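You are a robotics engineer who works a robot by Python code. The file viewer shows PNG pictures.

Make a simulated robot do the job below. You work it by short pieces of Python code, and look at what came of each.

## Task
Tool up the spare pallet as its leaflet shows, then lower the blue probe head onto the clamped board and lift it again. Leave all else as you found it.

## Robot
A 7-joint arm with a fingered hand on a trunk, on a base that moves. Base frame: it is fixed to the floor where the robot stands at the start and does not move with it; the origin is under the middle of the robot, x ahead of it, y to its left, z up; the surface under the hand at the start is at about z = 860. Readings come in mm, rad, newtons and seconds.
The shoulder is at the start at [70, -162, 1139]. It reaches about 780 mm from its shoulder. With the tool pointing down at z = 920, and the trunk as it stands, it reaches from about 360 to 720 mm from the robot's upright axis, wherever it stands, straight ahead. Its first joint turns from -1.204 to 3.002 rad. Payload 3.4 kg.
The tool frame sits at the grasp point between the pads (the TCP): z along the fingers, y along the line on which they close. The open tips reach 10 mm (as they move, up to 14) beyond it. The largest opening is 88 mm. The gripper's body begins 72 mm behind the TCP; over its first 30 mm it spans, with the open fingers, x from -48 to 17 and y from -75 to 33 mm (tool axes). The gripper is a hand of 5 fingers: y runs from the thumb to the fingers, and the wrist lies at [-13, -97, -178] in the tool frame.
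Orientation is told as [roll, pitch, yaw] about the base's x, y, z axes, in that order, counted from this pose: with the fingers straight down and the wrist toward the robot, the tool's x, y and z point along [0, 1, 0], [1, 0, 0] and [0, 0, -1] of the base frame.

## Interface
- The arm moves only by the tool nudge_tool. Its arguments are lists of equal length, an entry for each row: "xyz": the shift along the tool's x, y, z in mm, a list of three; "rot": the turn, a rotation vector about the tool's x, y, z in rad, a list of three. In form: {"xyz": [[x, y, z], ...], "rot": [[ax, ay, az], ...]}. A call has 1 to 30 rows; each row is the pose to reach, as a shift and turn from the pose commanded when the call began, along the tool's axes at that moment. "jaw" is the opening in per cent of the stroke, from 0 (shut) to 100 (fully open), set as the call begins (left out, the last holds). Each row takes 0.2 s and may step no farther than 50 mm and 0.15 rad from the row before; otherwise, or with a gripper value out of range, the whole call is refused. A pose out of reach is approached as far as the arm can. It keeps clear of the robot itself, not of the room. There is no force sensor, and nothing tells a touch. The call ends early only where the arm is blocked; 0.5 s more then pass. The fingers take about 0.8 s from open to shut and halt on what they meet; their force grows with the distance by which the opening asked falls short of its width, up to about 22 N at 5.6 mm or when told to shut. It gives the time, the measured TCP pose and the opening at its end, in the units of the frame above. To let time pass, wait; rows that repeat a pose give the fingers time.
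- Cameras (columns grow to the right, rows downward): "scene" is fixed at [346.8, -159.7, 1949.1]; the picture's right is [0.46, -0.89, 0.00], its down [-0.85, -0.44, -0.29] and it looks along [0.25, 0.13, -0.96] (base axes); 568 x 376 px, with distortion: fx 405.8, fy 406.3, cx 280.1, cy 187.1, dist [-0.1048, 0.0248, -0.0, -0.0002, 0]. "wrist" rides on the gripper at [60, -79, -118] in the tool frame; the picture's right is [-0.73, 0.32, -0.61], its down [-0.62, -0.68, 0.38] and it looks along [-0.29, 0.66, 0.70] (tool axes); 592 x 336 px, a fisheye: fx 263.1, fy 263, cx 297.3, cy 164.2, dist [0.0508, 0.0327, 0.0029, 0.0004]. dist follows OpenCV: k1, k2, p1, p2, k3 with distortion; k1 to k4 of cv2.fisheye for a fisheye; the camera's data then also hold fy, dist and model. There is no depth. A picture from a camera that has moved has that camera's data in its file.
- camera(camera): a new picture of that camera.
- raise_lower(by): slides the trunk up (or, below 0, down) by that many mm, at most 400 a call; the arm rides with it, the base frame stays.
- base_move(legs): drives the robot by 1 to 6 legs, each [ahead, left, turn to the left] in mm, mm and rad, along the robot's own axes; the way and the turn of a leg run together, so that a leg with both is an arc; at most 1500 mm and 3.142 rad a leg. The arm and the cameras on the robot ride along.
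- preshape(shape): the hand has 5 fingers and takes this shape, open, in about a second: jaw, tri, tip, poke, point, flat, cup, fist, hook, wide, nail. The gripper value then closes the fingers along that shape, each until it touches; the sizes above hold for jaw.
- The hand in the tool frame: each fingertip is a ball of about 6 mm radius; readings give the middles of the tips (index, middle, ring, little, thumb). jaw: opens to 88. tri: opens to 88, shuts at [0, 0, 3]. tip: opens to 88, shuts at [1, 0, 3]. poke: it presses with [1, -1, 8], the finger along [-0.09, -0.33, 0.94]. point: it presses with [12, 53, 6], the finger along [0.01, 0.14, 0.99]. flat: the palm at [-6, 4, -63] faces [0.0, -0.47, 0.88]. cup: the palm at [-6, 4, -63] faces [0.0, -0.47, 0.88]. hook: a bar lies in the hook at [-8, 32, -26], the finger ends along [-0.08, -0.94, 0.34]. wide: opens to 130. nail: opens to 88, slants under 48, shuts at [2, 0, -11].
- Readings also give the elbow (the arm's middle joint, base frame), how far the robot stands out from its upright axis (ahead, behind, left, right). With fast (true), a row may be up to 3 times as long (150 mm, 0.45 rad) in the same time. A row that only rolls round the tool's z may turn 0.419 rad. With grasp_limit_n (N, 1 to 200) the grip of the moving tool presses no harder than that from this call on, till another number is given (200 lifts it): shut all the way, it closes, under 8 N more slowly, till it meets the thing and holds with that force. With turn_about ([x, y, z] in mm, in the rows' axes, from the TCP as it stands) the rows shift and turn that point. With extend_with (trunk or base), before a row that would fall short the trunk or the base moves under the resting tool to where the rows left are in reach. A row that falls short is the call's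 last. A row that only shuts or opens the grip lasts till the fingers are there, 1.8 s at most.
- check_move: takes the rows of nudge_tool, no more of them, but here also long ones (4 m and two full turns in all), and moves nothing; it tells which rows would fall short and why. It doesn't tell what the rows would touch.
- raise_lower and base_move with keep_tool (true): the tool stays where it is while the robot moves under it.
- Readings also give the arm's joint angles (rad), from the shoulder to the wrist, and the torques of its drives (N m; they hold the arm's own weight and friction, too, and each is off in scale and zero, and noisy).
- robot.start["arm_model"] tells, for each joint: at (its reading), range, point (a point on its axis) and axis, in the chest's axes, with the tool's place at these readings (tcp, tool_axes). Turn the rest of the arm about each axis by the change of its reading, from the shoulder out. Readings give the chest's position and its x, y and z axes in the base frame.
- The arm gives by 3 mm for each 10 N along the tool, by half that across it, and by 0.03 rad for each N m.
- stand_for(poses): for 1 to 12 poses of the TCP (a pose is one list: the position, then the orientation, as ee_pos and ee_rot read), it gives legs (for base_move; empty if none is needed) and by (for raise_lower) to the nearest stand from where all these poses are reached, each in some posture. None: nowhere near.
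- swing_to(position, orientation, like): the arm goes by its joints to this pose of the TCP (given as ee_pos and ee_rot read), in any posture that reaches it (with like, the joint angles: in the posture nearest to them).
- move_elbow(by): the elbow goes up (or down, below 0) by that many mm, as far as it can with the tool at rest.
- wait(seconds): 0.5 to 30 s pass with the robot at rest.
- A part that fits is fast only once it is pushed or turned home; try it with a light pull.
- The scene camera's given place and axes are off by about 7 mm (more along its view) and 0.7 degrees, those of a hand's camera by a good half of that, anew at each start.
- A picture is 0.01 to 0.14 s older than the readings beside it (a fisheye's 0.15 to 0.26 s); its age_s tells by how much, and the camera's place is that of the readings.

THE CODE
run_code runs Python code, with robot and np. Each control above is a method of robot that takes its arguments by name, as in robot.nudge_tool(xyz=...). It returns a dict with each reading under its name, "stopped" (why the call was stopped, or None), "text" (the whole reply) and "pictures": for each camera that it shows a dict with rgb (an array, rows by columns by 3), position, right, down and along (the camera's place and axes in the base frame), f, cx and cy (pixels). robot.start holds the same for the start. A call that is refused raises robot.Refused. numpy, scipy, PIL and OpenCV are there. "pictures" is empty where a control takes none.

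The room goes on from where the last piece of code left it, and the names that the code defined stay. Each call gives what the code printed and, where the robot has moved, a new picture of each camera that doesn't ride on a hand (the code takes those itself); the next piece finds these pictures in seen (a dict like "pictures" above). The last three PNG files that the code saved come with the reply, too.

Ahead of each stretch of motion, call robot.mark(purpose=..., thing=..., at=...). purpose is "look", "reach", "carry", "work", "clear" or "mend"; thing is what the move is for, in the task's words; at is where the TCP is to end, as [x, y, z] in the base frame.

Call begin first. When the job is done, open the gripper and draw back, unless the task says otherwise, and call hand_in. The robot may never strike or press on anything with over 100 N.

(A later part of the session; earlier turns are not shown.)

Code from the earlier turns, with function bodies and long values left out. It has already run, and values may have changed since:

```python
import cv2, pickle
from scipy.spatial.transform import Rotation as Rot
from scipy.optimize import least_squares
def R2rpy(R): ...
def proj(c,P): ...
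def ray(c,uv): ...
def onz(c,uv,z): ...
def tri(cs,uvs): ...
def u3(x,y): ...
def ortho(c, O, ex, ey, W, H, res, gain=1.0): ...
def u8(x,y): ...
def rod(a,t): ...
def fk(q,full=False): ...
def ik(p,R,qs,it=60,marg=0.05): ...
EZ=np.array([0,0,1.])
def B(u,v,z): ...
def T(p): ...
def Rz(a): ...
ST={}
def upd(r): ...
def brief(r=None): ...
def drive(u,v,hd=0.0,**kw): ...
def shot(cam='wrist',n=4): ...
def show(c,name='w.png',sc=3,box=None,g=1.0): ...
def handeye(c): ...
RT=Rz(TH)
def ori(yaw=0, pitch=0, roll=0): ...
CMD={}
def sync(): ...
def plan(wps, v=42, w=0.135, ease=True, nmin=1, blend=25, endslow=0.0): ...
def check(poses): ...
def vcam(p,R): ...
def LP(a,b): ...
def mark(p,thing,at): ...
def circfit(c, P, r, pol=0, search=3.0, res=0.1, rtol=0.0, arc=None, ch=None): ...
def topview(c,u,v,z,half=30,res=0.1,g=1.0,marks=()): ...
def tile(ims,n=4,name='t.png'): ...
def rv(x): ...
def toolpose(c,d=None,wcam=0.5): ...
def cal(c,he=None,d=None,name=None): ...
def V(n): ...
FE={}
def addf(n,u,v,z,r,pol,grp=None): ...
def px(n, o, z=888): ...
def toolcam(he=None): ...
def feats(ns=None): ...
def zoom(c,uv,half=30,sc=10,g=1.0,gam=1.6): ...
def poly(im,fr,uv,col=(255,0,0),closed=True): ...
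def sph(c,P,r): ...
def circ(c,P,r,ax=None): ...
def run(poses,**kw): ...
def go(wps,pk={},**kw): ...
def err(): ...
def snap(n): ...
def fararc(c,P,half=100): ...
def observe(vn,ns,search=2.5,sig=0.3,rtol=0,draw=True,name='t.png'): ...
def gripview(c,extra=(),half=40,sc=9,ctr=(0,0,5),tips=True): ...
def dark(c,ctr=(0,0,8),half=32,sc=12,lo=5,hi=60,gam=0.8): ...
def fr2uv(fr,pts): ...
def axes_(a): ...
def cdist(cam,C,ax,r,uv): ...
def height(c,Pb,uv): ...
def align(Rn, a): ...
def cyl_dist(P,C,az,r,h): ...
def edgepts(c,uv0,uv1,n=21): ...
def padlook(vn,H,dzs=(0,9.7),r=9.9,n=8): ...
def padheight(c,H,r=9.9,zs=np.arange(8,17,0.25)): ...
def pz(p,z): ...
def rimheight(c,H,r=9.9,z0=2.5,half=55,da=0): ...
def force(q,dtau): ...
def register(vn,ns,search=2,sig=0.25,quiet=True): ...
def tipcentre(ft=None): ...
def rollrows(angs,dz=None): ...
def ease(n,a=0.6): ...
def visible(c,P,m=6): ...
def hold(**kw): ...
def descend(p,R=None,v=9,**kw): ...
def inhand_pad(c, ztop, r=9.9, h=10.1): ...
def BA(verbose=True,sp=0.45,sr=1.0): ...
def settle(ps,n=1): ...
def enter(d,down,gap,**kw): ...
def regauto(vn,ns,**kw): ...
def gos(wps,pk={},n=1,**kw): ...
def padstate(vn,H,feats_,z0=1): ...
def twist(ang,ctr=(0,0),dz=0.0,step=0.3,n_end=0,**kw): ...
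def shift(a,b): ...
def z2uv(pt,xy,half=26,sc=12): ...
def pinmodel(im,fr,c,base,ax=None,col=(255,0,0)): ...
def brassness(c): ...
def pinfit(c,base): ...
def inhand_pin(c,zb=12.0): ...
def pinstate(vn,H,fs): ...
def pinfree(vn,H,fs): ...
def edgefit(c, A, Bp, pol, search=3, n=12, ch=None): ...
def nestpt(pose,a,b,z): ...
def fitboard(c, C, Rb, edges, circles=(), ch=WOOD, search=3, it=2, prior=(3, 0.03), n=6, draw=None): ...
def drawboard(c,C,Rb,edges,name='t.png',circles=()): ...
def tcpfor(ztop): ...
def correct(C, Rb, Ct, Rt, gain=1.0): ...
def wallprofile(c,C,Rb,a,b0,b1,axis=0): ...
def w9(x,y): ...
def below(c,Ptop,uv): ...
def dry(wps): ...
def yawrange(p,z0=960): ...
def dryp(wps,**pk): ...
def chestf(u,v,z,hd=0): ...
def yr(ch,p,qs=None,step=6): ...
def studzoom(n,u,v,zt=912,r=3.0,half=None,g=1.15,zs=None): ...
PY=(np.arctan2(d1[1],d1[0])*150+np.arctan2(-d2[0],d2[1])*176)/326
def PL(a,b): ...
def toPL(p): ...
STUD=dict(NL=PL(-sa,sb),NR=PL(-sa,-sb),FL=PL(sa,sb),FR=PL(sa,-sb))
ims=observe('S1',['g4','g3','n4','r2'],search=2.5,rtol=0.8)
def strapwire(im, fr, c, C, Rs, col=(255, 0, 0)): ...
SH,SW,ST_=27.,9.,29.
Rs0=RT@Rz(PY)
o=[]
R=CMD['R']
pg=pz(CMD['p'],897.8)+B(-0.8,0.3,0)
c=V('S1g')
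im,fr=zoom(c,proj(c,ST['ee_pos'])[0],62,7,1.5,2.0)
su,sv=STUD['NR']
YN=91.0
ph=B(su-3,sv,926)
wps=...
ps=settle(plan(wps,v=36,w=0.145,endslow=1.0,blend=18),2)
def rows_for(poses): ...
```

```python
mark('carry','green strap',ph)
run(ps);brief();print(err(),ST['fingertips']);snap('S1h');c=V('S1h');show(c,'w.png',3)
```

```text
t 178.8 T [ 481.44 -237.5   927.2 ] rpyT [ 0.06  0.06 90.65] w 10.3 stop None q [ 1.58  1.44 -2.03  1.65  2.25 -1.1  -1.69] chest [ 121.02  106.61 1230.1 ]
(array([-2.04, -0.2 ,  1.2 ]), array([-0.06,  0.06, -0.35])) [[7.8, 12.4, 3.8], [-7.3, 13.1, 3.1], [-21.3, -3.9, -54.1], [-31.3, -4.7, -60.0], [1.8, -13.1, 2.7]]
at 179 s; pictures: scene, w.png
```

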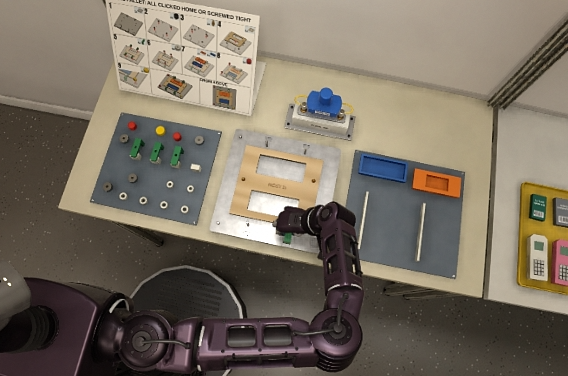

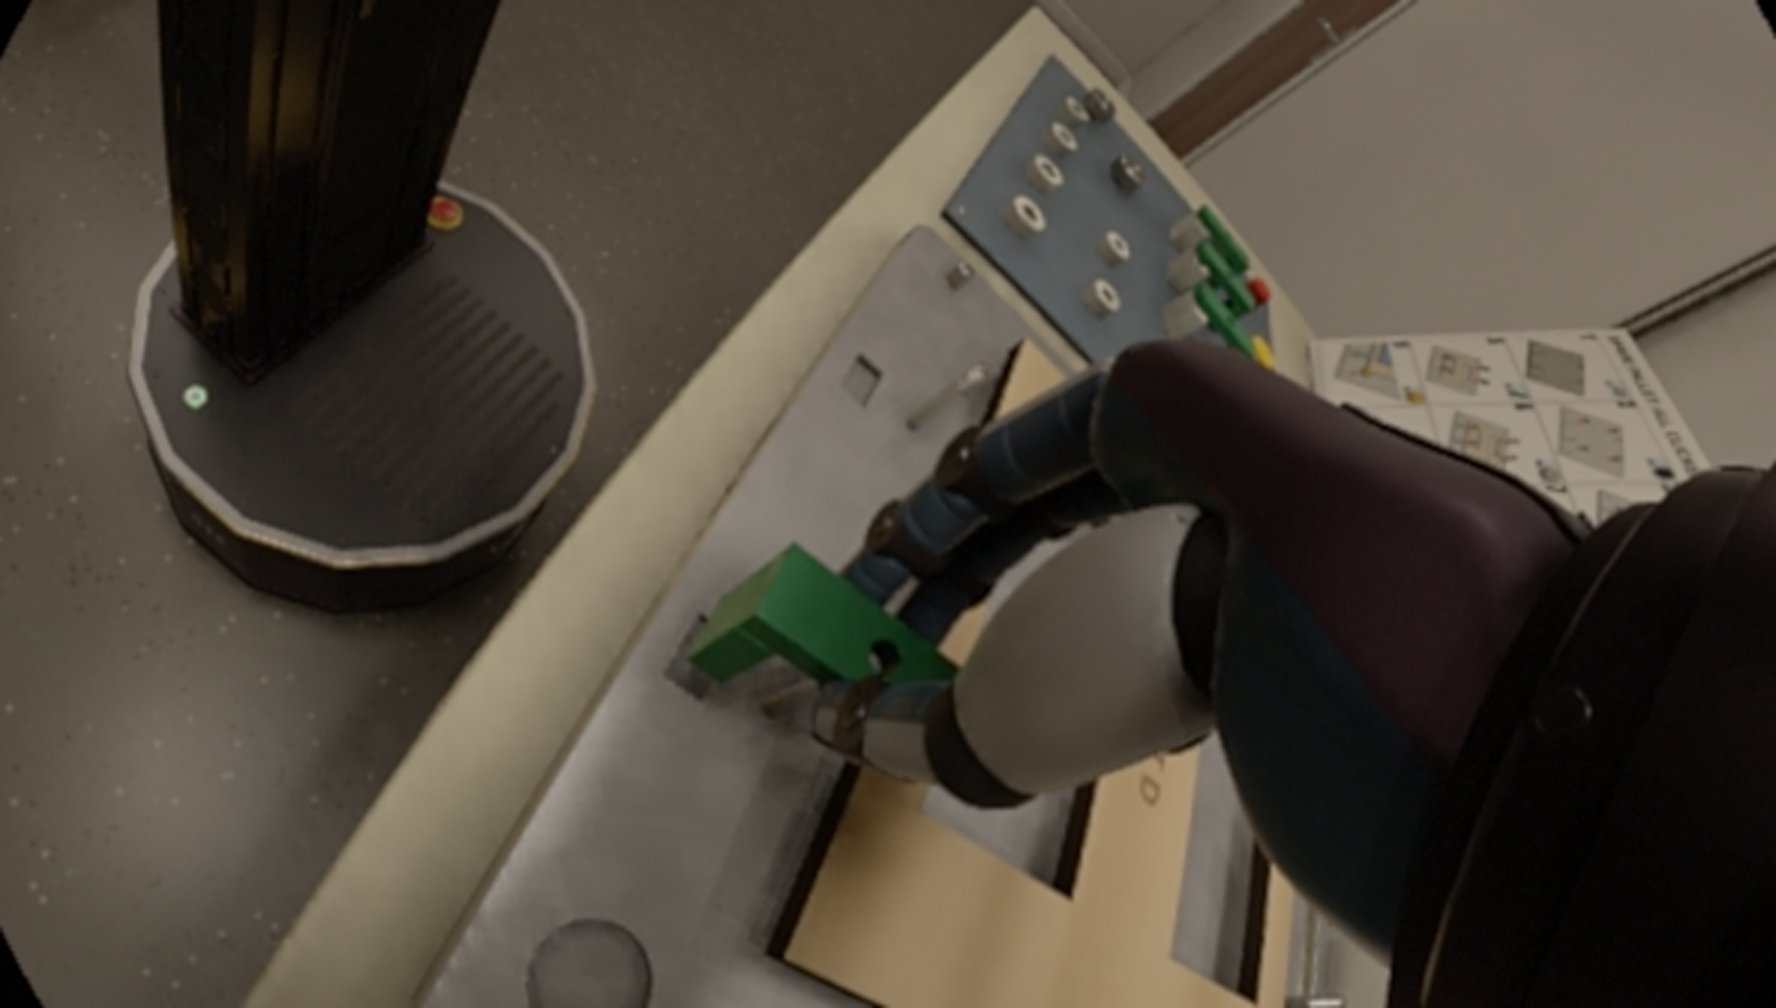

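```python
def sampl(img,uv):
    uv=np.asarray(uv,np.float32).reshape(-1,2);return cv2.remap(img.astype(np.float32),uv[None,:,0],uv[None,:,1],cv2.INTER_CUBIC).ravel()
def edgeobs(c,img,PA,PB,Pin,search=3.0,n=5,signed=True):
    # image points on the edge PA-PB; img is higher on the side of Pin
    out=[];ui=proj(c,Pin)[0]
    for t in (np.arange(n)+0.5)/n:
        a,m,b=proj(c,[PA+(PB-PA)*x for x in(t-0.5/n,t,t+0.5/n)])
        if not(3<m[0]<588 and 3<m[1]<332): continue
        d=(b-a);L=np.linalg.norm(d);d/=L;nn=np.array([-d[1],d[0]])
        if nn@(ui-m)<0: nn=-nn
        offs=np.arange(-search-1,search+1.001,0.1)
        s=sampl(img,m+offs[:,None,None]*nn+np.linspace(-L/2,L/2,5)[None,:,None]*d).reshape(len(offs),5).mean(1)
        g=s[20:]-s[:-20];g=g if signed else np.abs(g);i=g.argmax()
        if 0<i<len(g)-1 and g[i]>0: out.append((m+offs[10+i]*nn,g[i]))
    return out
def lineres(c,PA,PB,uv):
    nn=np.cross(PA-c['position'],PB-PA);return ray(c,uv)@nn/np.linalg.norm(nn)*c['f']
def green(c): 
    x=c['rgbf'];return x[...,1]-0.75*x[...,0]-0.25*x[...,2]
SD=dict(H=27.,W=9.,T=29.,hl=9.,th=7.,ht=32.)
def segs_hand(D,far=(25,14),far2=None,bar=(17,10)):
    H,W,hl,th,ht=D['H'],D['W'],D['hl'],D['th'],D['ht']
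    S=[((far[0],-W,0),(far[1],-W,0),(20,0,0),'g',4),((H,-W,-2),(H,-W,-ht+2),(H,0,-15),'g',6),((H,-W+2,-ht),(H,W-2,-ht),(H,0,-15),'g',4),
       ((H-1.5,W,-ht),(H-hl+1.5,W,-ht),(H-4,W,-15),'g',2),((H-hl,W,-ht+2),(H-hl,W,-th-3),(H-4,W,-15),'g',4),((bar[0],W,-th),(bar[1],W,-th),(12,W,0),'g',2),
       ((H,-W+2,0),(H,W-2,0),(20,0,0),'l',4)]
    if far2: S.append(((far2[0],-W,0),(far2[1],-W,0),(0,0,0),'g',4))
    return S
def holefit(c,C,Rs,r=3.45,search=1.5,arc=None):
    P,_,s=circfit(c,C,r,1,search,ch=[-0.03,0.1,-0.01],arc=arc);return proj(c,P)[0]
def fitstrap(c,C,Rs,sf,D=SD,search=3,it=3,prior=(2,0.05),hole=True,draw=None,verbose=True):
    im={'g':green(c),'l':c['rgbf'][...,1]};S=sf(D);Cp,Rp=C,Rs
    for k in range(it):
        ob=[]
        for j,(A,Bq,I,ch,n) in enumerate(S):
            o=edgeobs(c,im[ch],C+Rs@A,C+Rs@Bq,C+Rs@I,search,n,signed=ch=='g')
            if o: ob.append((j,np.array([x[0] for x in o])))
        hu=holefit(c,C,Rs,search=1.5 if k==0 else 0.8) if hole else None
        def res(x):
            Rr=rv(x[3:])@Rp;Cc=Cp+x[:3]
            o=[lineres(c,Cc+Rr@S[j][0],Cc+Rr@S[j][1],uv)/0.3 for j,uv in ob]
            if hole: o.append((proj(c,Cc)[0]-hu)/0.2)
            return np.r_[np.concatenate(o),x[:3]/prior[0],x[3:]/prior[1]]
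        r=least_squares(res,np.zeros(6),x_scale=[1,1,1,.01,.01,.01],loss='soft_l1',f_scale=1.5);C=Cp+r.x[:3];Rs=rv(r.x[3:])@Rp;search=1.5
    if verbose:
        sd=np.sqrt(np.diag(np.linalg.inv(r.jac.T@r.jac)))
        print('strap',T(C),'rpy',np.degrees(Rot.from_matrix(RT.T@Rs).as_euler('xyz')),'sd',sd[:3],np.degrees(sd[3:]),'\n  res',[(j,round(float(lineres(c,C+Rs@S[j][0],C+Rs@S[j][1],uv).mean()),2)) for j,uv in ob],(proj(c,C)[0]-hu) if hole else '')
    if draw is not None:
        z,fr=zoom(c,proj(c,C+Rs@[10,0,-10])[0],55,8,1.5,2.0);wire(z,fr,c,C,Rs,D)
        for j,uv in ob:
            for p in uv: cv2.circle(z,tuple(((p-fr[:2])*fr[2]).astype(int)),2,(255,255,0),-1)
        draw.append((z,fr))
    return C,Rs,ob
def seg3(im,fr,c,P,col=(255,0,0)):
    Q=[a*(1-t)+b*t for a,b in zip(P[:-1],P[1:]) for t in np.linspace(0,1,5)];poly(im,fr,proj(c,Q),col,closed=False)
def wire(im,fr,c,C,Rs,D=SD,col=(255,0,0)):
    H,W,T_,hl,th,ht=[D[k] for k in('H','W','T','hl','th','ht')];L=lambda pts:[C+Rs@np.array(p,float) for p in pts]
    seg3(im,fr,c,L([(H,W,0),(-T_+4,W,0),(-T_,W-4,0),(-T_,-W+4,0),(-T_+4,-W,0),(H,-W,0),(H,W,0)]),col)
    s=np.sign((c['position']-C)@Rs[:,1])
    seg3(im,fr,c,L([(H,s*W,0),(H,s*W,-ht),(H-hl,s*W,-ht),(H-hl,s*W,-th),(-T_+4,s*W,-th)]),col)
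    seg3(im,fr,c,L([(H,s*W,-ht),(H,-s*W,-ht),(H,-s*W,0)]),col)
    poly(im,fr,circ(c,C,3.45,(Rs[:,0],Rs[:,1])),col)
dr=[]
c=V('S1');fitstrap(c,FE['g4']['P']+B(-0.9,-0.3,0),Rs0,lambda D:segs_hand(D,far=(25,0),far2=(0,-22),bar=(17,3)),draw=dr)
c=V('S1g');Cg,Rg,_=fitstrap(c,FE['g4']['P']+B(-0.9,-0.3,0),Rs0,lambda D:segs_hand(D,far2=(12,-14)),draw=dr)
c2=V('S1h');dR=c2['tR']@c['tR'].T
Ch,Rh,_=fitstrap(c2,c2['tp']+dR@(Cg-c['tp']),dR@Rg,lambda D:segs_hand(D,far2=(12,-14)),draw=dr)
print('in tool',c['tR'].T@(Cg-c['tp']),c2['tR'].T@(Ch-c2['tp']))
tile([d[0] for d in dr],2)
```

```text
strap [627.14  55.02 899.64] rpy [-0.25  0.73  0.42] sd [0.11 0.54 0.79] [0.52 0.26 0.36] 
  res [(0, -0.04), (1, -0.21), (2, -0.14), (3, 0.03), (4, -0.03), (5, 0.17), (6, 0.17), (7, 0.19)] [-0.53  0.53]
strap [628.69  55.64 901.07] rpy [2.08 0.7  1.74] sd [0.09 0.34 0.43] [0.46 0.26 0.37] 
  res [(0, -0.07), (1, -0.24), (2, 0.35), (3, -0.21), (4, 0.16), (5, -0.05), (6, 0.17), (7, 0.09)] [-0.13  0.07]
strap [ 483.39 -237.36  927.33] rpy [   0.95    1.87 -178.25] sd [0.14 0.55 0.65] [0.58 0.35 0.41] 
  res [(0, 0.02), (1, -0.4), (2, 0.38), (3, -0.34), (4, 0.07), (5, 0.22), (6, 0.26), (7, 0.03)] [-0.21  1.05]
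in tool [-1.35 -0.65 -2.4 ] [-1.34  0.15  0.18]
at 179 s; pictures: t.png
```

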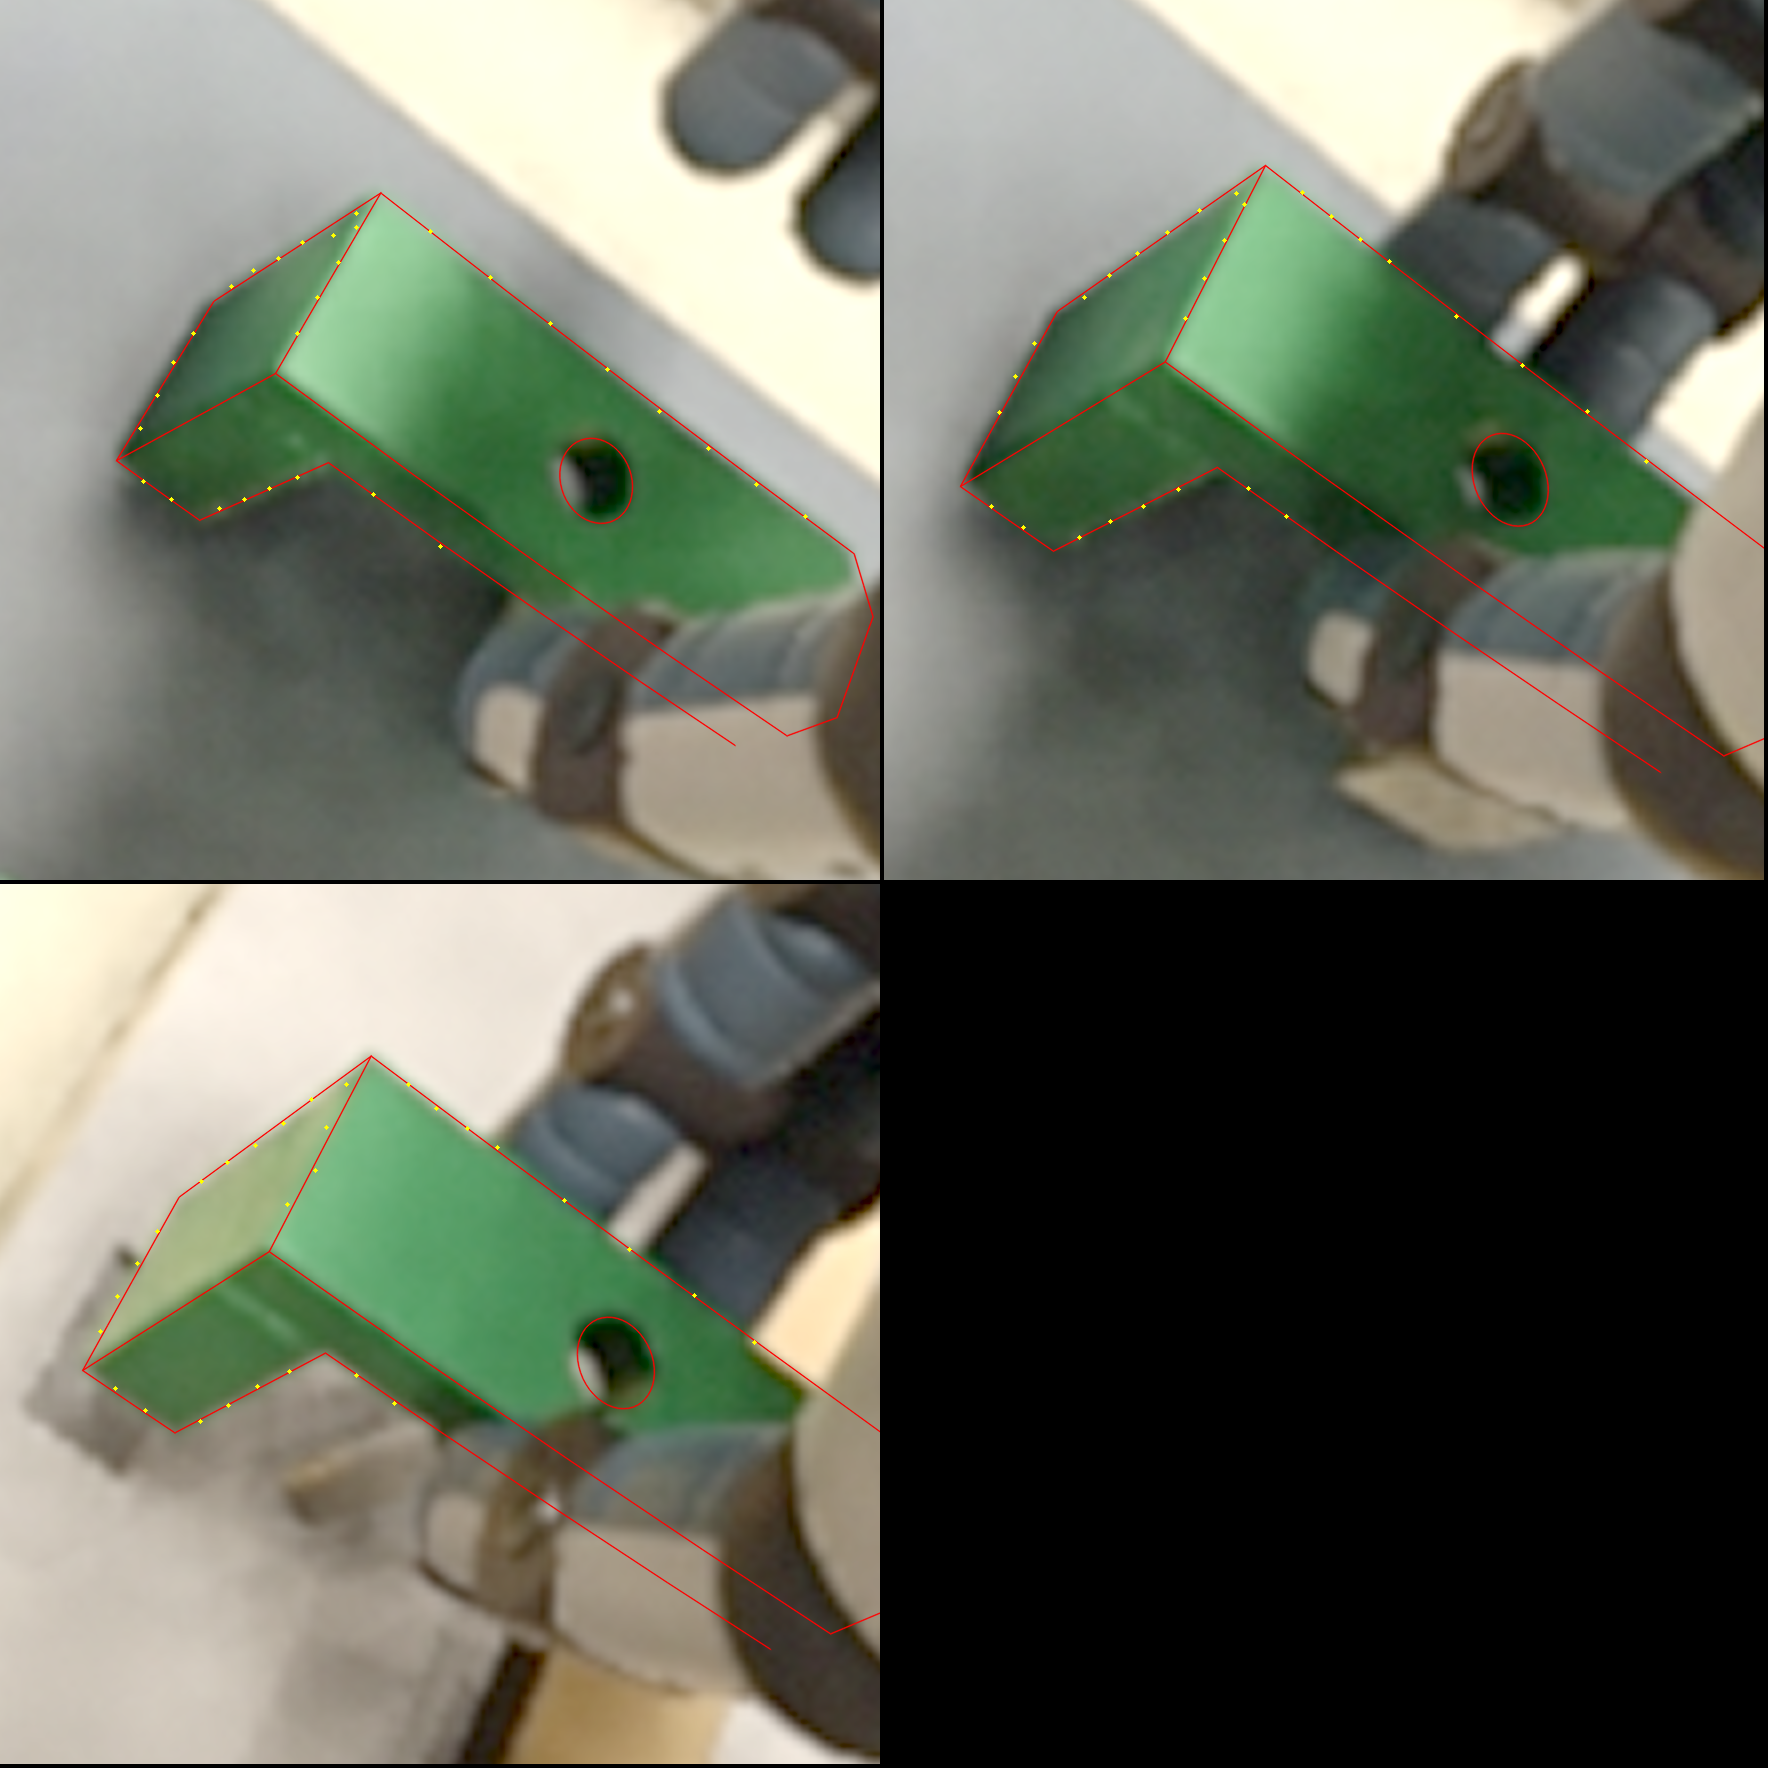

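```python
def holefit(c,C,Rs,r=3.45,search=1.5,arc=None):
    P,_,s=circfit(c,C,r,1,search,ch=[-0.075,0.1,-0.025],arc=arc);return proj(c,P)[0]
SF=lambda D:segs_hand(D,far2=(12,-14))
c=V('S1');fitstrap(c,FE['g4']['P']+B(-0.9,-0.3,0),Rs0,lambda D:segs_hand(D,far=(25,0),far2=(0,-22),bar=(17,3)))
snap('S1h');brief()
ims=observe('S1h',['yrec','pegN','sl4','sl3'],search=2)
c=V('S1h');dr=[]
Ch,Rh,_=fitstrap(c,Ch,Rh,SF,draw=dr);print('in tool',c['tR'].T@(Ch-c['tp']))
POCK=dict(a=(17.5,27.7),b=9.6)
def pocket(im,fr,c,k,col=(0,0,255)):
    sa_=-1 if k[0]=='N' else 1;sb_=55 if k[1]=='L' else -55
    P=[B(*PL(sa_*(116.5+a),sb_+b),876.87) for a,b in[(POCK['a'][0],POCK['b']),(POCK['a'][1],POCK['b']),(POCK['a'][1],-POCK['b']),(POCK['a'][0],-POCK['b']),(POCK['a'][0],POCK['b'])]]
    seg3(im,fr,c,P,col)
def studdraw(im,fr,c,k,col=(0,0,255)):
    u,v=STUD[k];d=B(u,v,0)-c['position'];d[2]=0;d/=np.linalg.norm(d);nn=np.cross(EZ,d)
    for s in(1,-1): seg3(im,fr,c,[B(u,v,z)+s*3*nn for z in(876.87,912)],col)
    poly(im,fr,circ(c,B(u,v,876.87),3),col);poly(im,fr,circ(c,B(u,v,913.4),2.2),col)
z,fr=dr[0];pocket(z,fr,c,'NR');studdraw(z,fr,c,'NR')
z2,fr2=zoom(c,proj(c,B(475,-127,885))[0],36,12,1.2);pocket(z2,fr2,c,'NL');studdraw(z2,fr2,c,'NL')
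tile([z,z2],2);tile(ims,4,'w.png')
```

```text
strap [626.91  54.4  898.55] rpy [0.1  0.74 0.45] sd [0.11 0.49 0.7 ] [0.53 0.26 0.36] 
  res [(0, -0.23), (1, -0.04), (2, -0.21), (3, 0.05), (4, 0.05), (5, 0.34), (6, 0.04), (7, 0.11)] [0.11 0.39]
t 178.8 T [ 481.44 -237.5   927.2 ] rpyT [ 0.06  0.06 90.65] w 10.3 stop None q [ 1.58  1.44 -2.03  1.65  2.25 -1.1  -1.69] chest [ 121.02  106.61 1230.1 ]
S1h yrec d [0.69 0.53] r 13.38 s 1.17
S1h pegN d [-2.23  0.79] r 3.8 s 1.17
S1h sl4 d [0.83 3.89] r 10.1 s 1.55
S1h sl3 d [0.87 4.62] r 10.1 s 1.43
strap [ 483.51 -237.    926.76] rpy [   1.46    1.89 -178.42] sd [0.12 0.39 0.49] [0.49 0.29 0.37] 
  res [(0, -0.06), (1, -0.34), (2, 0.35), (3, -0.26), (4, 0.13), (5, 0.14), (6, 0.19), (7, -0.08)] [0.08 0.15]
in tool [-1.46  0.51  0.75]
at 179 s; pictures: t.png, w.png
```

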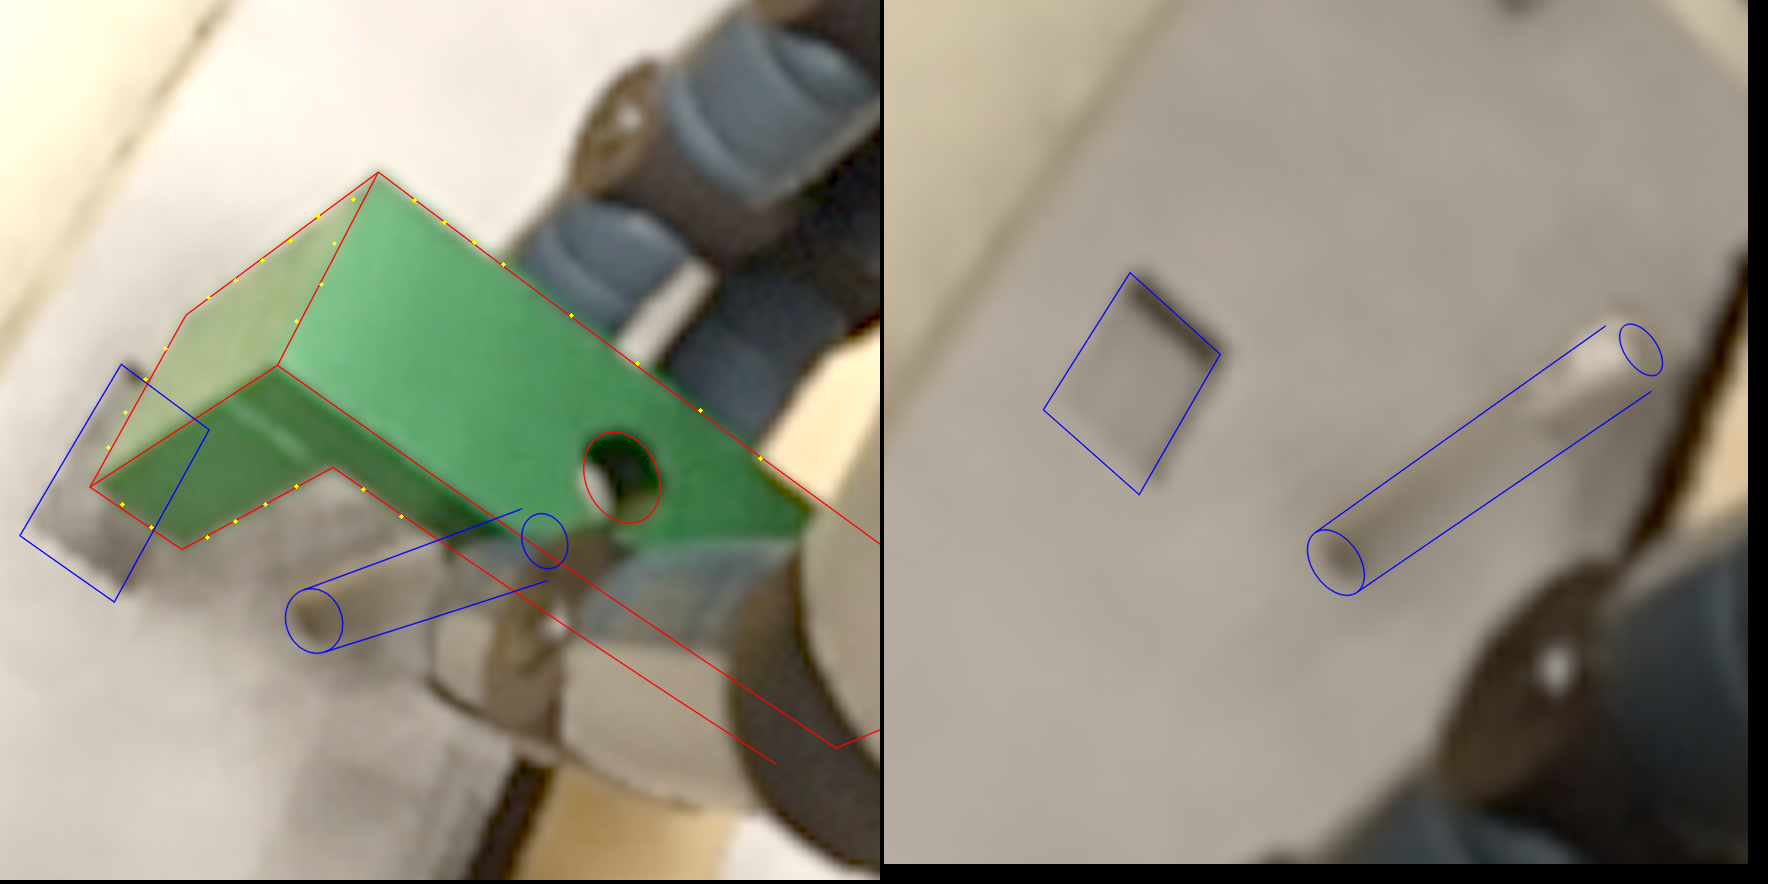

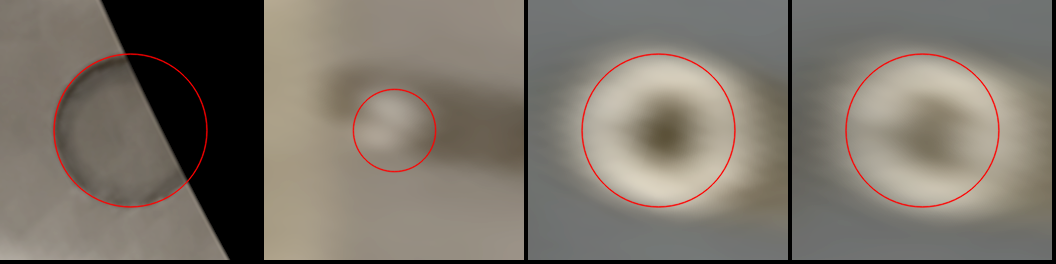

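```python
BIAS=Rot.from_euler('xyz',[0.1,0.7,-0.45],degrees=True).as_matrix()
def strap_in_hand(vn,Ct=None,Rt=None,y0=-0.1,wy=0.6,draw=None):
    c=V(vn)
    Ct=np.array([-1.3,0,0]) if Ct is None else Ct
    Rt=np.diag([1.,-1,-1]) if Rt is None else Rt
    C,Rs,_=fitstrap(c,c['tp']+c['tR']@Ct,c['tR']@Rt,SF,draw=draw)
    t=c['tR'].T@(C-c['tp']);d=c['tR'].T@(C-c['position']);d/=np.linalg.norm(d)
    t2=t+d*(y0-t[1])/d[1]*wy;C2=c['tp']+c['tR']@t2;R2=Rs@BIAS.T
    print('in tool',t,'->',t2,'at',T(C2),np.degrees(Rot.from_matrix(RT.T@R2).as_euler('xyz')))
    return C2,R2,t,c['tR'].T@Rs
def strapR(k): return RT@Rz(PY+(np.pi if k[0]=='N' else 0))
C,Rs,tC,tR=strap_in_hand('S1h')
tg=B(STUD['NR'][0]+0.5,STUD['NR'][1]+0.35,922)
p,R=correct(C,Rs,tg,strapR('NR'),0.8);print(T(p-CMD['p']),np.degrees(R2rpy(RT.T@R)))
mark('carry','green strap',p)
run(settle(plan([(p,R)],v=2.5,w=0.05,ease=False),2));brief();print(err());snap('S1i')
dr=[];C,Rs,tC,tR=strap_in_hand('S1i',tC,tR,draw=dr);ims=observe('S1i',['yrec'],search=2)
c=V('S1i');z,fr=dr[0];pocket(z,fr,c,'NR');studdraw(z,fr,c,'NR')
z2,fr2=zoom(c,proj(c,B(475,-127,885))[0],36,12,1.2);pocket(z2,fr2,c,'NL');studdraw(z2,fr2,c,'NL')
tile([z,z2],2)
```

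```text
strap [ 483.45 -237.11  926.92] rpy [   1.32    1.91 -178.41] sd [0.13 0.42 0.52] [0.51 0.31 0.38] 
  res [(0, -0.06), (1, -0.38), (2, 0.4), (3, -0.29), (4, 0.14), (5, 0.21), (6, 0.21), (7, -0.11)] [0.1  0.22]
in tool [-1.39  0.41  0.59] -> [-1.15  0.1   0.13] at [ 483.2  -237.41  927.38] [   1.23    1.2  -177.98]
[ 3.75  0.48 -5.38] [ 0.98 -0.97 90.15]
t 179.9 T [ 486.53 -237.41  921.7 ] rpyT [ 0.74 -0.52 90.31] w 11.8 stop None q [ 1.56  1.41 -2.03  1.61  2.29 -1.1  -1.71] chest [ 121.11  106.59 1230.1 ]
(array([-0.69, -0.59,  1.08]), array([-0.45, -0.23,  0.16]))
strap [ 488.79 -236.52  921.17] rpy [   0.07    0.39 -177.93] sd [0.1  0.37 0.46] [0.48 0.25 0.37] 
  res [(0, -0.05), (1, -0.42), (2, 0.35), (3, -0.22), (4, 0.11), (5, 0.2), (6, 0.15), (7, -0.18)] [0.08 0.17]
in tool [-1.91  0.16  0.52] -> [-1.78  0.    0.28] at [ 488.67 -236.67  921.41] [  -0.04   -0.31 -177.48]
S1i yrec d [0.3 0.4] r 13.38 s 1.1
at 180 s; pictures: scene, t.png
```

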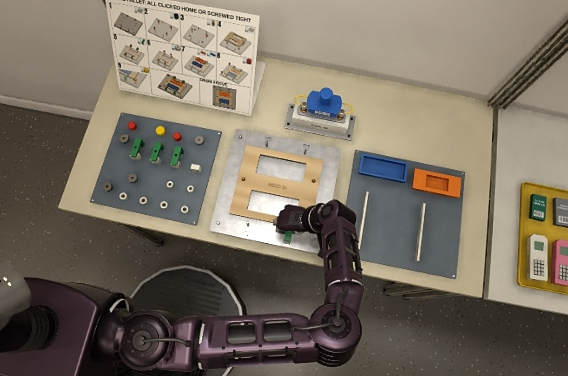

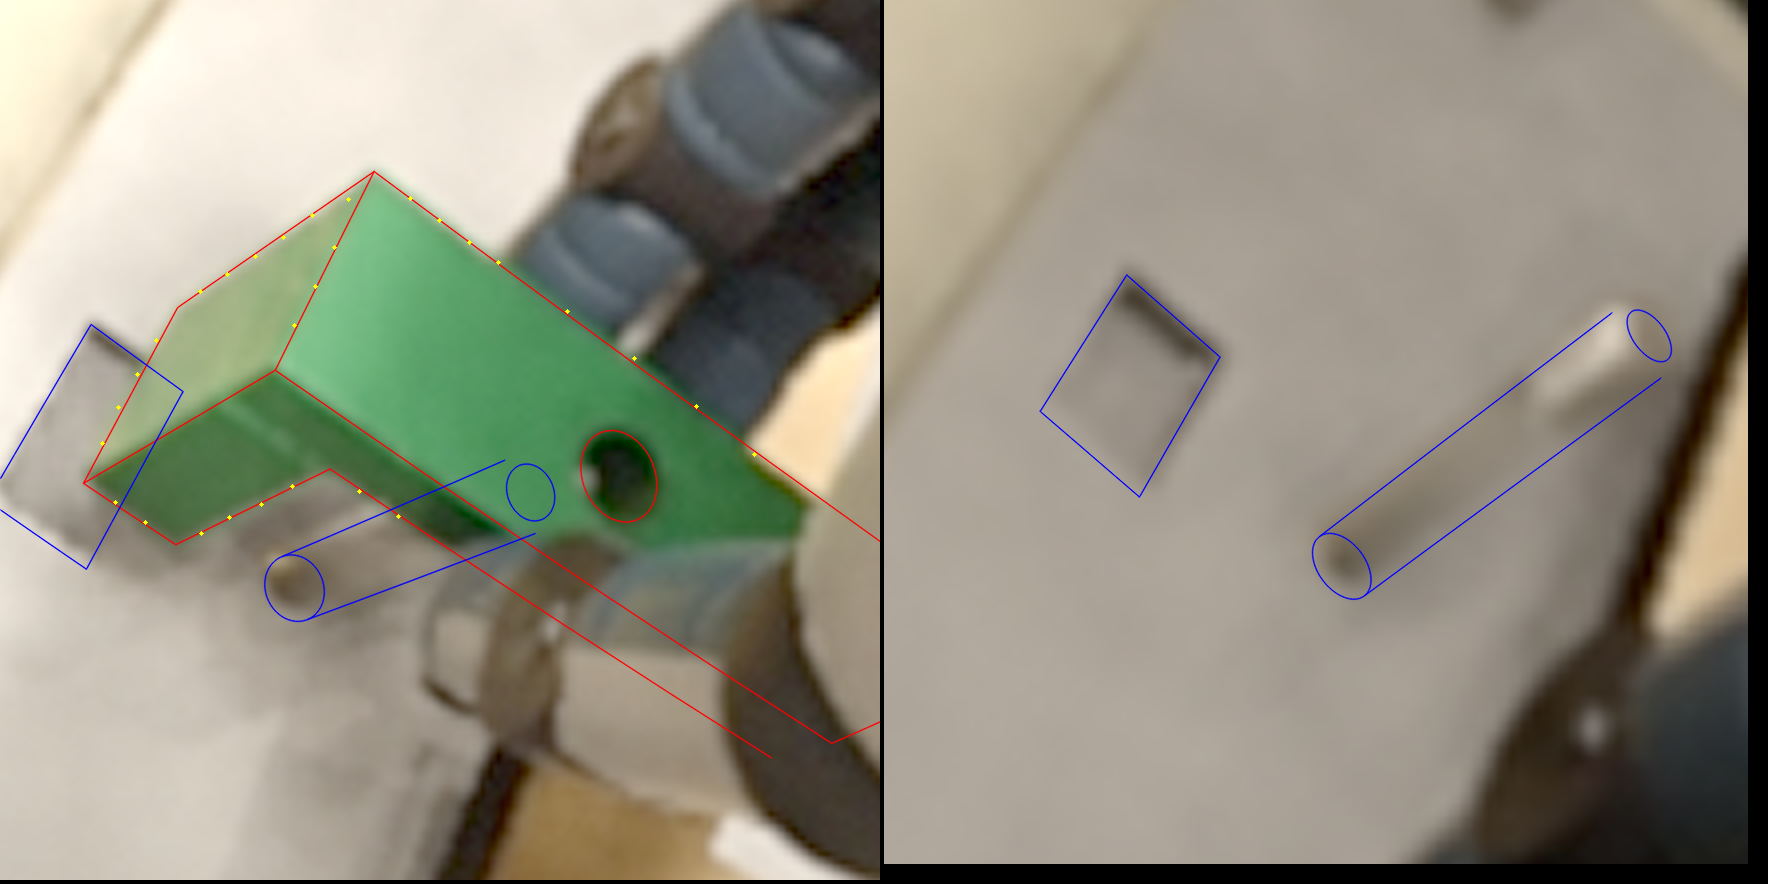

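```python
tg=B(STUD['NR'][0]-0.2,STUD['NR'][1]+0.25,T(C)[2])
p,R=correct(C,Rs,tg,strapR('NR'),0.8);print(T(p-CMD['p']),np.degrees(R2rpy(RT.T@R)))
ps=[(p,R),(p-[0,0,0.5],R),(p-[0,0,2],R),(p-[0,0,4],R)]
run(settle(ps,2));brief();print(err());snap('S1j')
def strapcheck(vn,k,tC=None,tR=None,k2=None):
    dr=[];o=strap_in_hand(vn,tC,tR,draw=dr);c=V(vn);z,fr=dr[0];pocket(z,fr,c,k);studdraw(z,fr,c,k);ims=[z]
    if k2:
        z2,fr2=zoom(c,proj(c,B(*PL((-1 if k2[0]=='N' else 1)*126,55 if k2[1]=='L' else -55),885))[0],36,12,1.2);pocket(z2,fr2,c,k2);studdraw(z2,fr2,c,k2);ims.append(z2)
    tile(ims,2);print('off stud',T(o[0])[:2]-STUD[k]);return o
C,Rs,tC,tR=strapcheck('S1j','NR',tC,tR,'NL');ims=observe('S1j',['yrec'],search=2)
```

```text
[-2.39 -0.35 -0.01] [ 0.72 -0.95 88.9 ]
t 181.2 T [ 484.17 -236.57  917.7 ] rpyT [ 0.8  -0.63 88.76] w 11.9 stop None q [ 1.55  1.42 -2.03  1.62  2.29 -1.07 -1.7 ] chest [ 121.07  106.8  1230.1 ]
(array([-0.66,  0.6 ,  1.09]), array([-0.32,  0.08, -0.14]))
strap [ 485.88 -236.79  917.5 ] rpy [  -0.11    0.5  -179.58] sd [0.1  0.39 0.48] [0.52 0.26 0.38] 
  res [(0, -0.03), (1, -0.33), (2, 0.39), (3, -0.31), (4, 0.15), (5, 0.25), (6, 0.14), (7, -0.07)] [0.01 0.25]
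in tool [-1.85  0.11  0.19] -> [-1.75 -0.02  0.  ] at [ 485.78 -236.91  917.69] [  -0.21   -0.2  -179.12]
off stud [-0.69  0.39]
S1j yrec d [ 0.19 -0.01] r 13.38 s 0.97
at 181 s; pictures: scene, t.png
```

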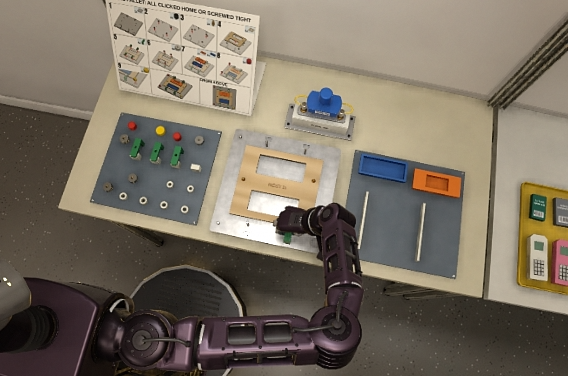

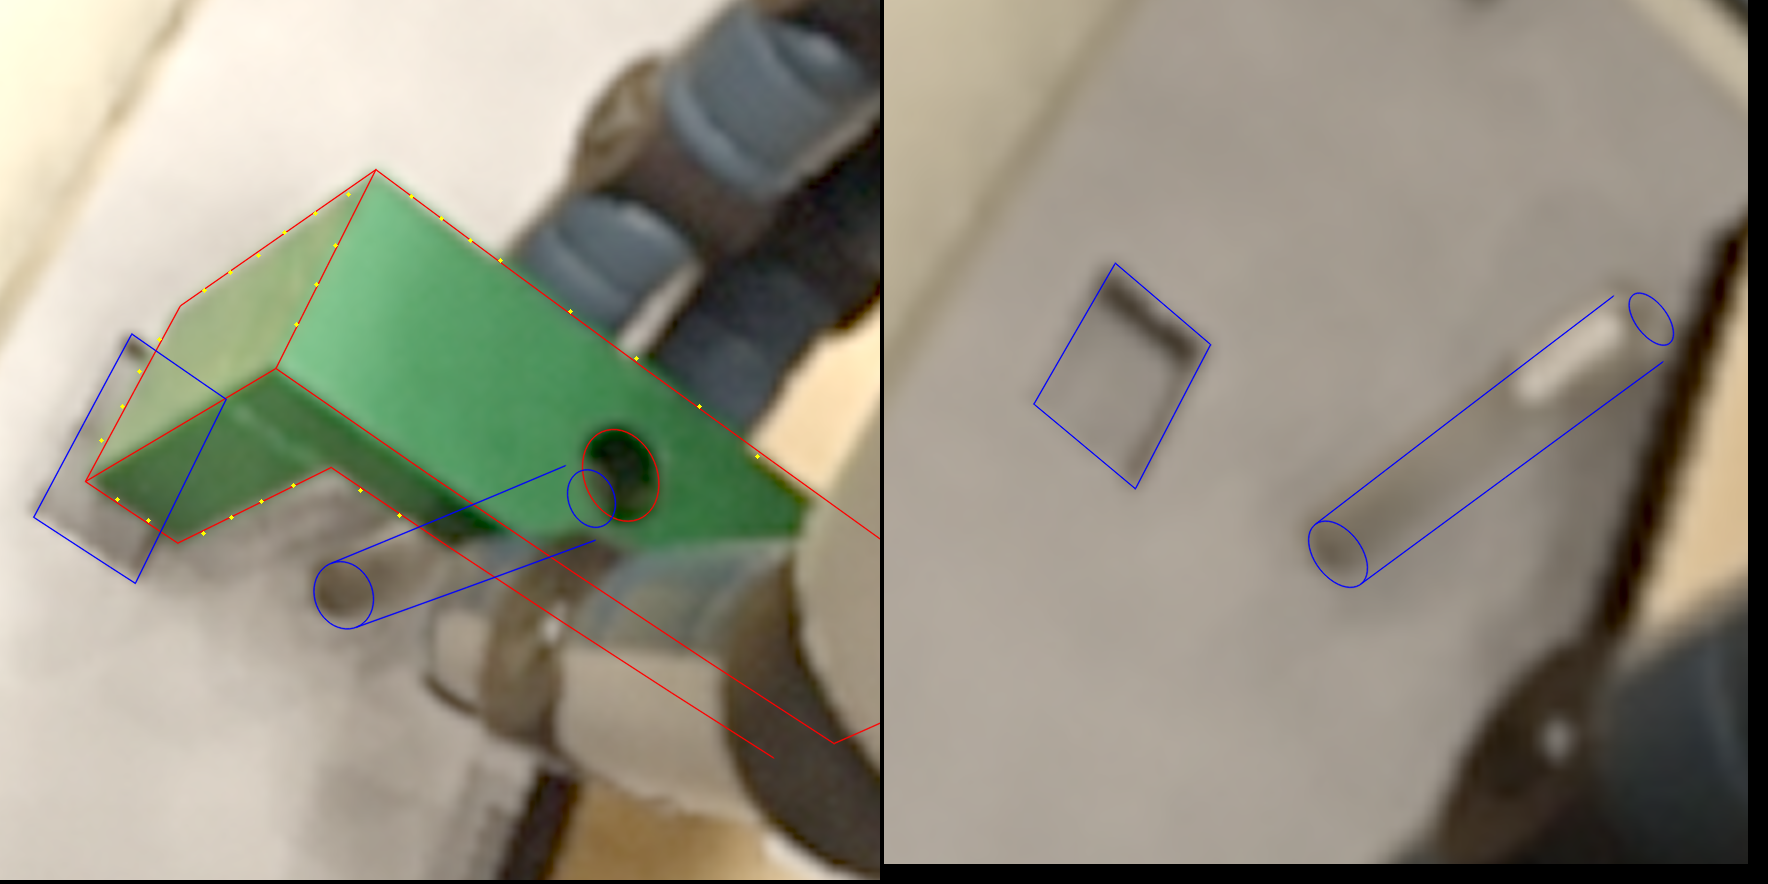

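```python
p=pz(CMD['p']+B(0.4,-0.2,0),902.3);R=CMD['R']
mark('carry','green strap',p)
run(settle(plan([(p,R)],v=3.5,ease=False),2));brief();print(err());snap('S1k')
C,Rs,tC,tR=strapcheck('S1k','NR',tC,tR,'NL');ims=observe('S1k',['yrec'],search=2)
```

```text
t 182.7 T [ 483.78 -238.02  904.8 ] rpyT [ 0.69 -0.8  88.76] w 11.8 stop None q [ 1.51  1.4  -2.03  1.59  2.31 -1.04 -1.74] chest [ 120.97  106.83 1230.2 ]
(array([-1.45, -0.65,  2.5 ]), array([-0.15, -0.03, -0.14]))
strap [ 486.74 -237.06  904.23] rpy [  -3.02    0.94 -179.17] sd [0.11 0.46 0.59] [0.59 0.25 0.43] 
  res [(0, -0.24), (1, -0.08), (2, 0.18), (3, -0.54), (4, 0.55), (5, 0.22), (6, 0.05), (7, 0.06)] [0.42 0.26]
in tool [-2.66  0.88  0.47] -> [-2.18  0.29 -0.41] at [ 486.25 -237.65  905.12] [  -3.12    0.27 -178.68]
off stud [-0.22 -0.35]
S1k yrec d [ 0.36 -0.91] r 13.38 s 0.94
at 183 s; pictures: scene, t.png
```

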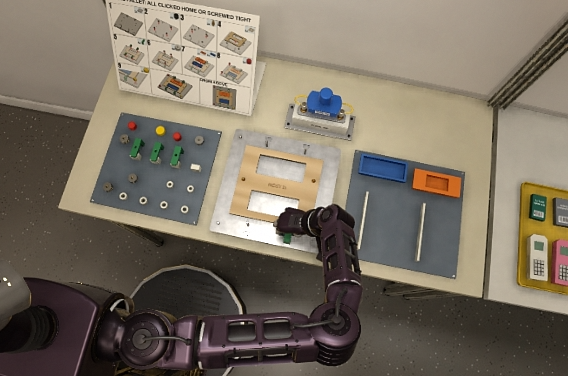

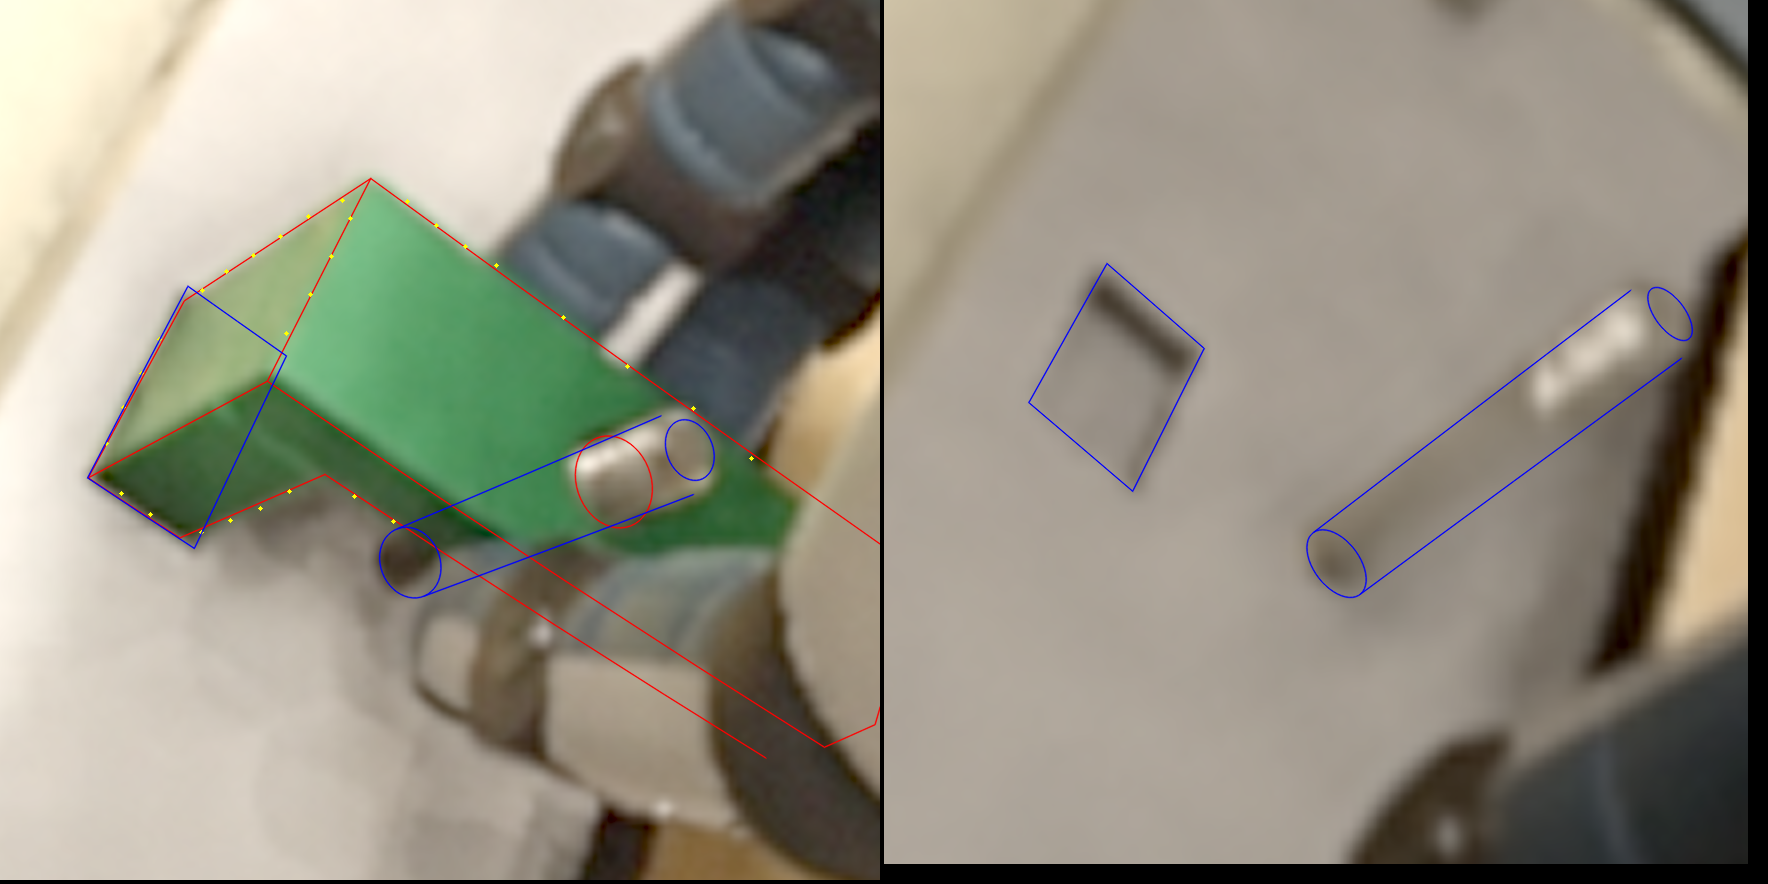

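```python
p=CMD['p'].copy();R=CMD['R']
g=T(FE['g3']['P']);ph=B(g[0]+0.5,g[1]-0.2,917)
mark('clear','green strap',pz(p,930))
run([(pz(p,904),R),(pz(p,905),R)],jaw=40,grasp_limit_n=20)
mark('reach','green strap',ph)
wps=[(pz(p,928),R),(B(500,-215,945),ori(75)),(B(570,-70,950),ori(10)),(B(620,90,940),ori(-72)),(ph,ori(-89.05))]
ps=settle(plan(wps,v=40,w=0.148,endslow=0.5,blend=18),2);t=check(ps);print(len(ps),t[:300])
if 'short' not in t:
    run(ps);brief();print(err(),ST['fingertips']);snap('S2');c=V('S2');show(c,'w.png',2)
    dr=[];Cg,Rg,_=fitstrap(c,FE['g3']['P']+B(-0.9,-0.3,-0.5),Rs0,lambda D:segs_hand(D,far=(25,0),far2=(0,-22),bar=(17,3)),draw=dr);tile([dr[0][0]],1)
    print(c['tR'].T@(Cg-c['tp']))
```

```text
26 every row is in reach
fingertips at the last pose, as now bent (base frame): [[590.0, 253.0, 913.0], [575.0, 249.0, 914.0], [555.0, 273.0, 970.0], [546.0, 269.0, 975.0], [570.0, 296.0, 915.0]]
t 189.5 T [629.59 115.28 916.7 ] rpyT [  0.06  -0.11 -89.2 ] w 34.6 stop None q [ 1.74 -0.27 -2.51  1.12  1.98 -1.41  2.72] chest [ 123.78  108.04 1229.1 ]
(array([ 1.8 ,  0.43, -0.3 ]), array([-0.11, -0.06, -0.15])) [[7.0, 24.6, 2.9], [-7.9, 23.4, 3.2], [-20.4, -5.5, -46.4], [-29.5, -7.9, -52.3], [-0.2, -24.7, 3.1]]
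strap [627.1  114.66 898.05] rpy [0.42 0.98 0.42] sd [0.1  0.42 0.62] [0.49 0.26 0.36] 
  res [(0, -0.13), (1, -0.03), (2, -0.15), (3, 0.02), (4, 0.08), (5, 0.21), (6, 0.0), (7, 0.01)] [0.17 0.18]
[-1.56  0.37 19.24]
at 190 s; pictures: scene, w.png, t.png
```

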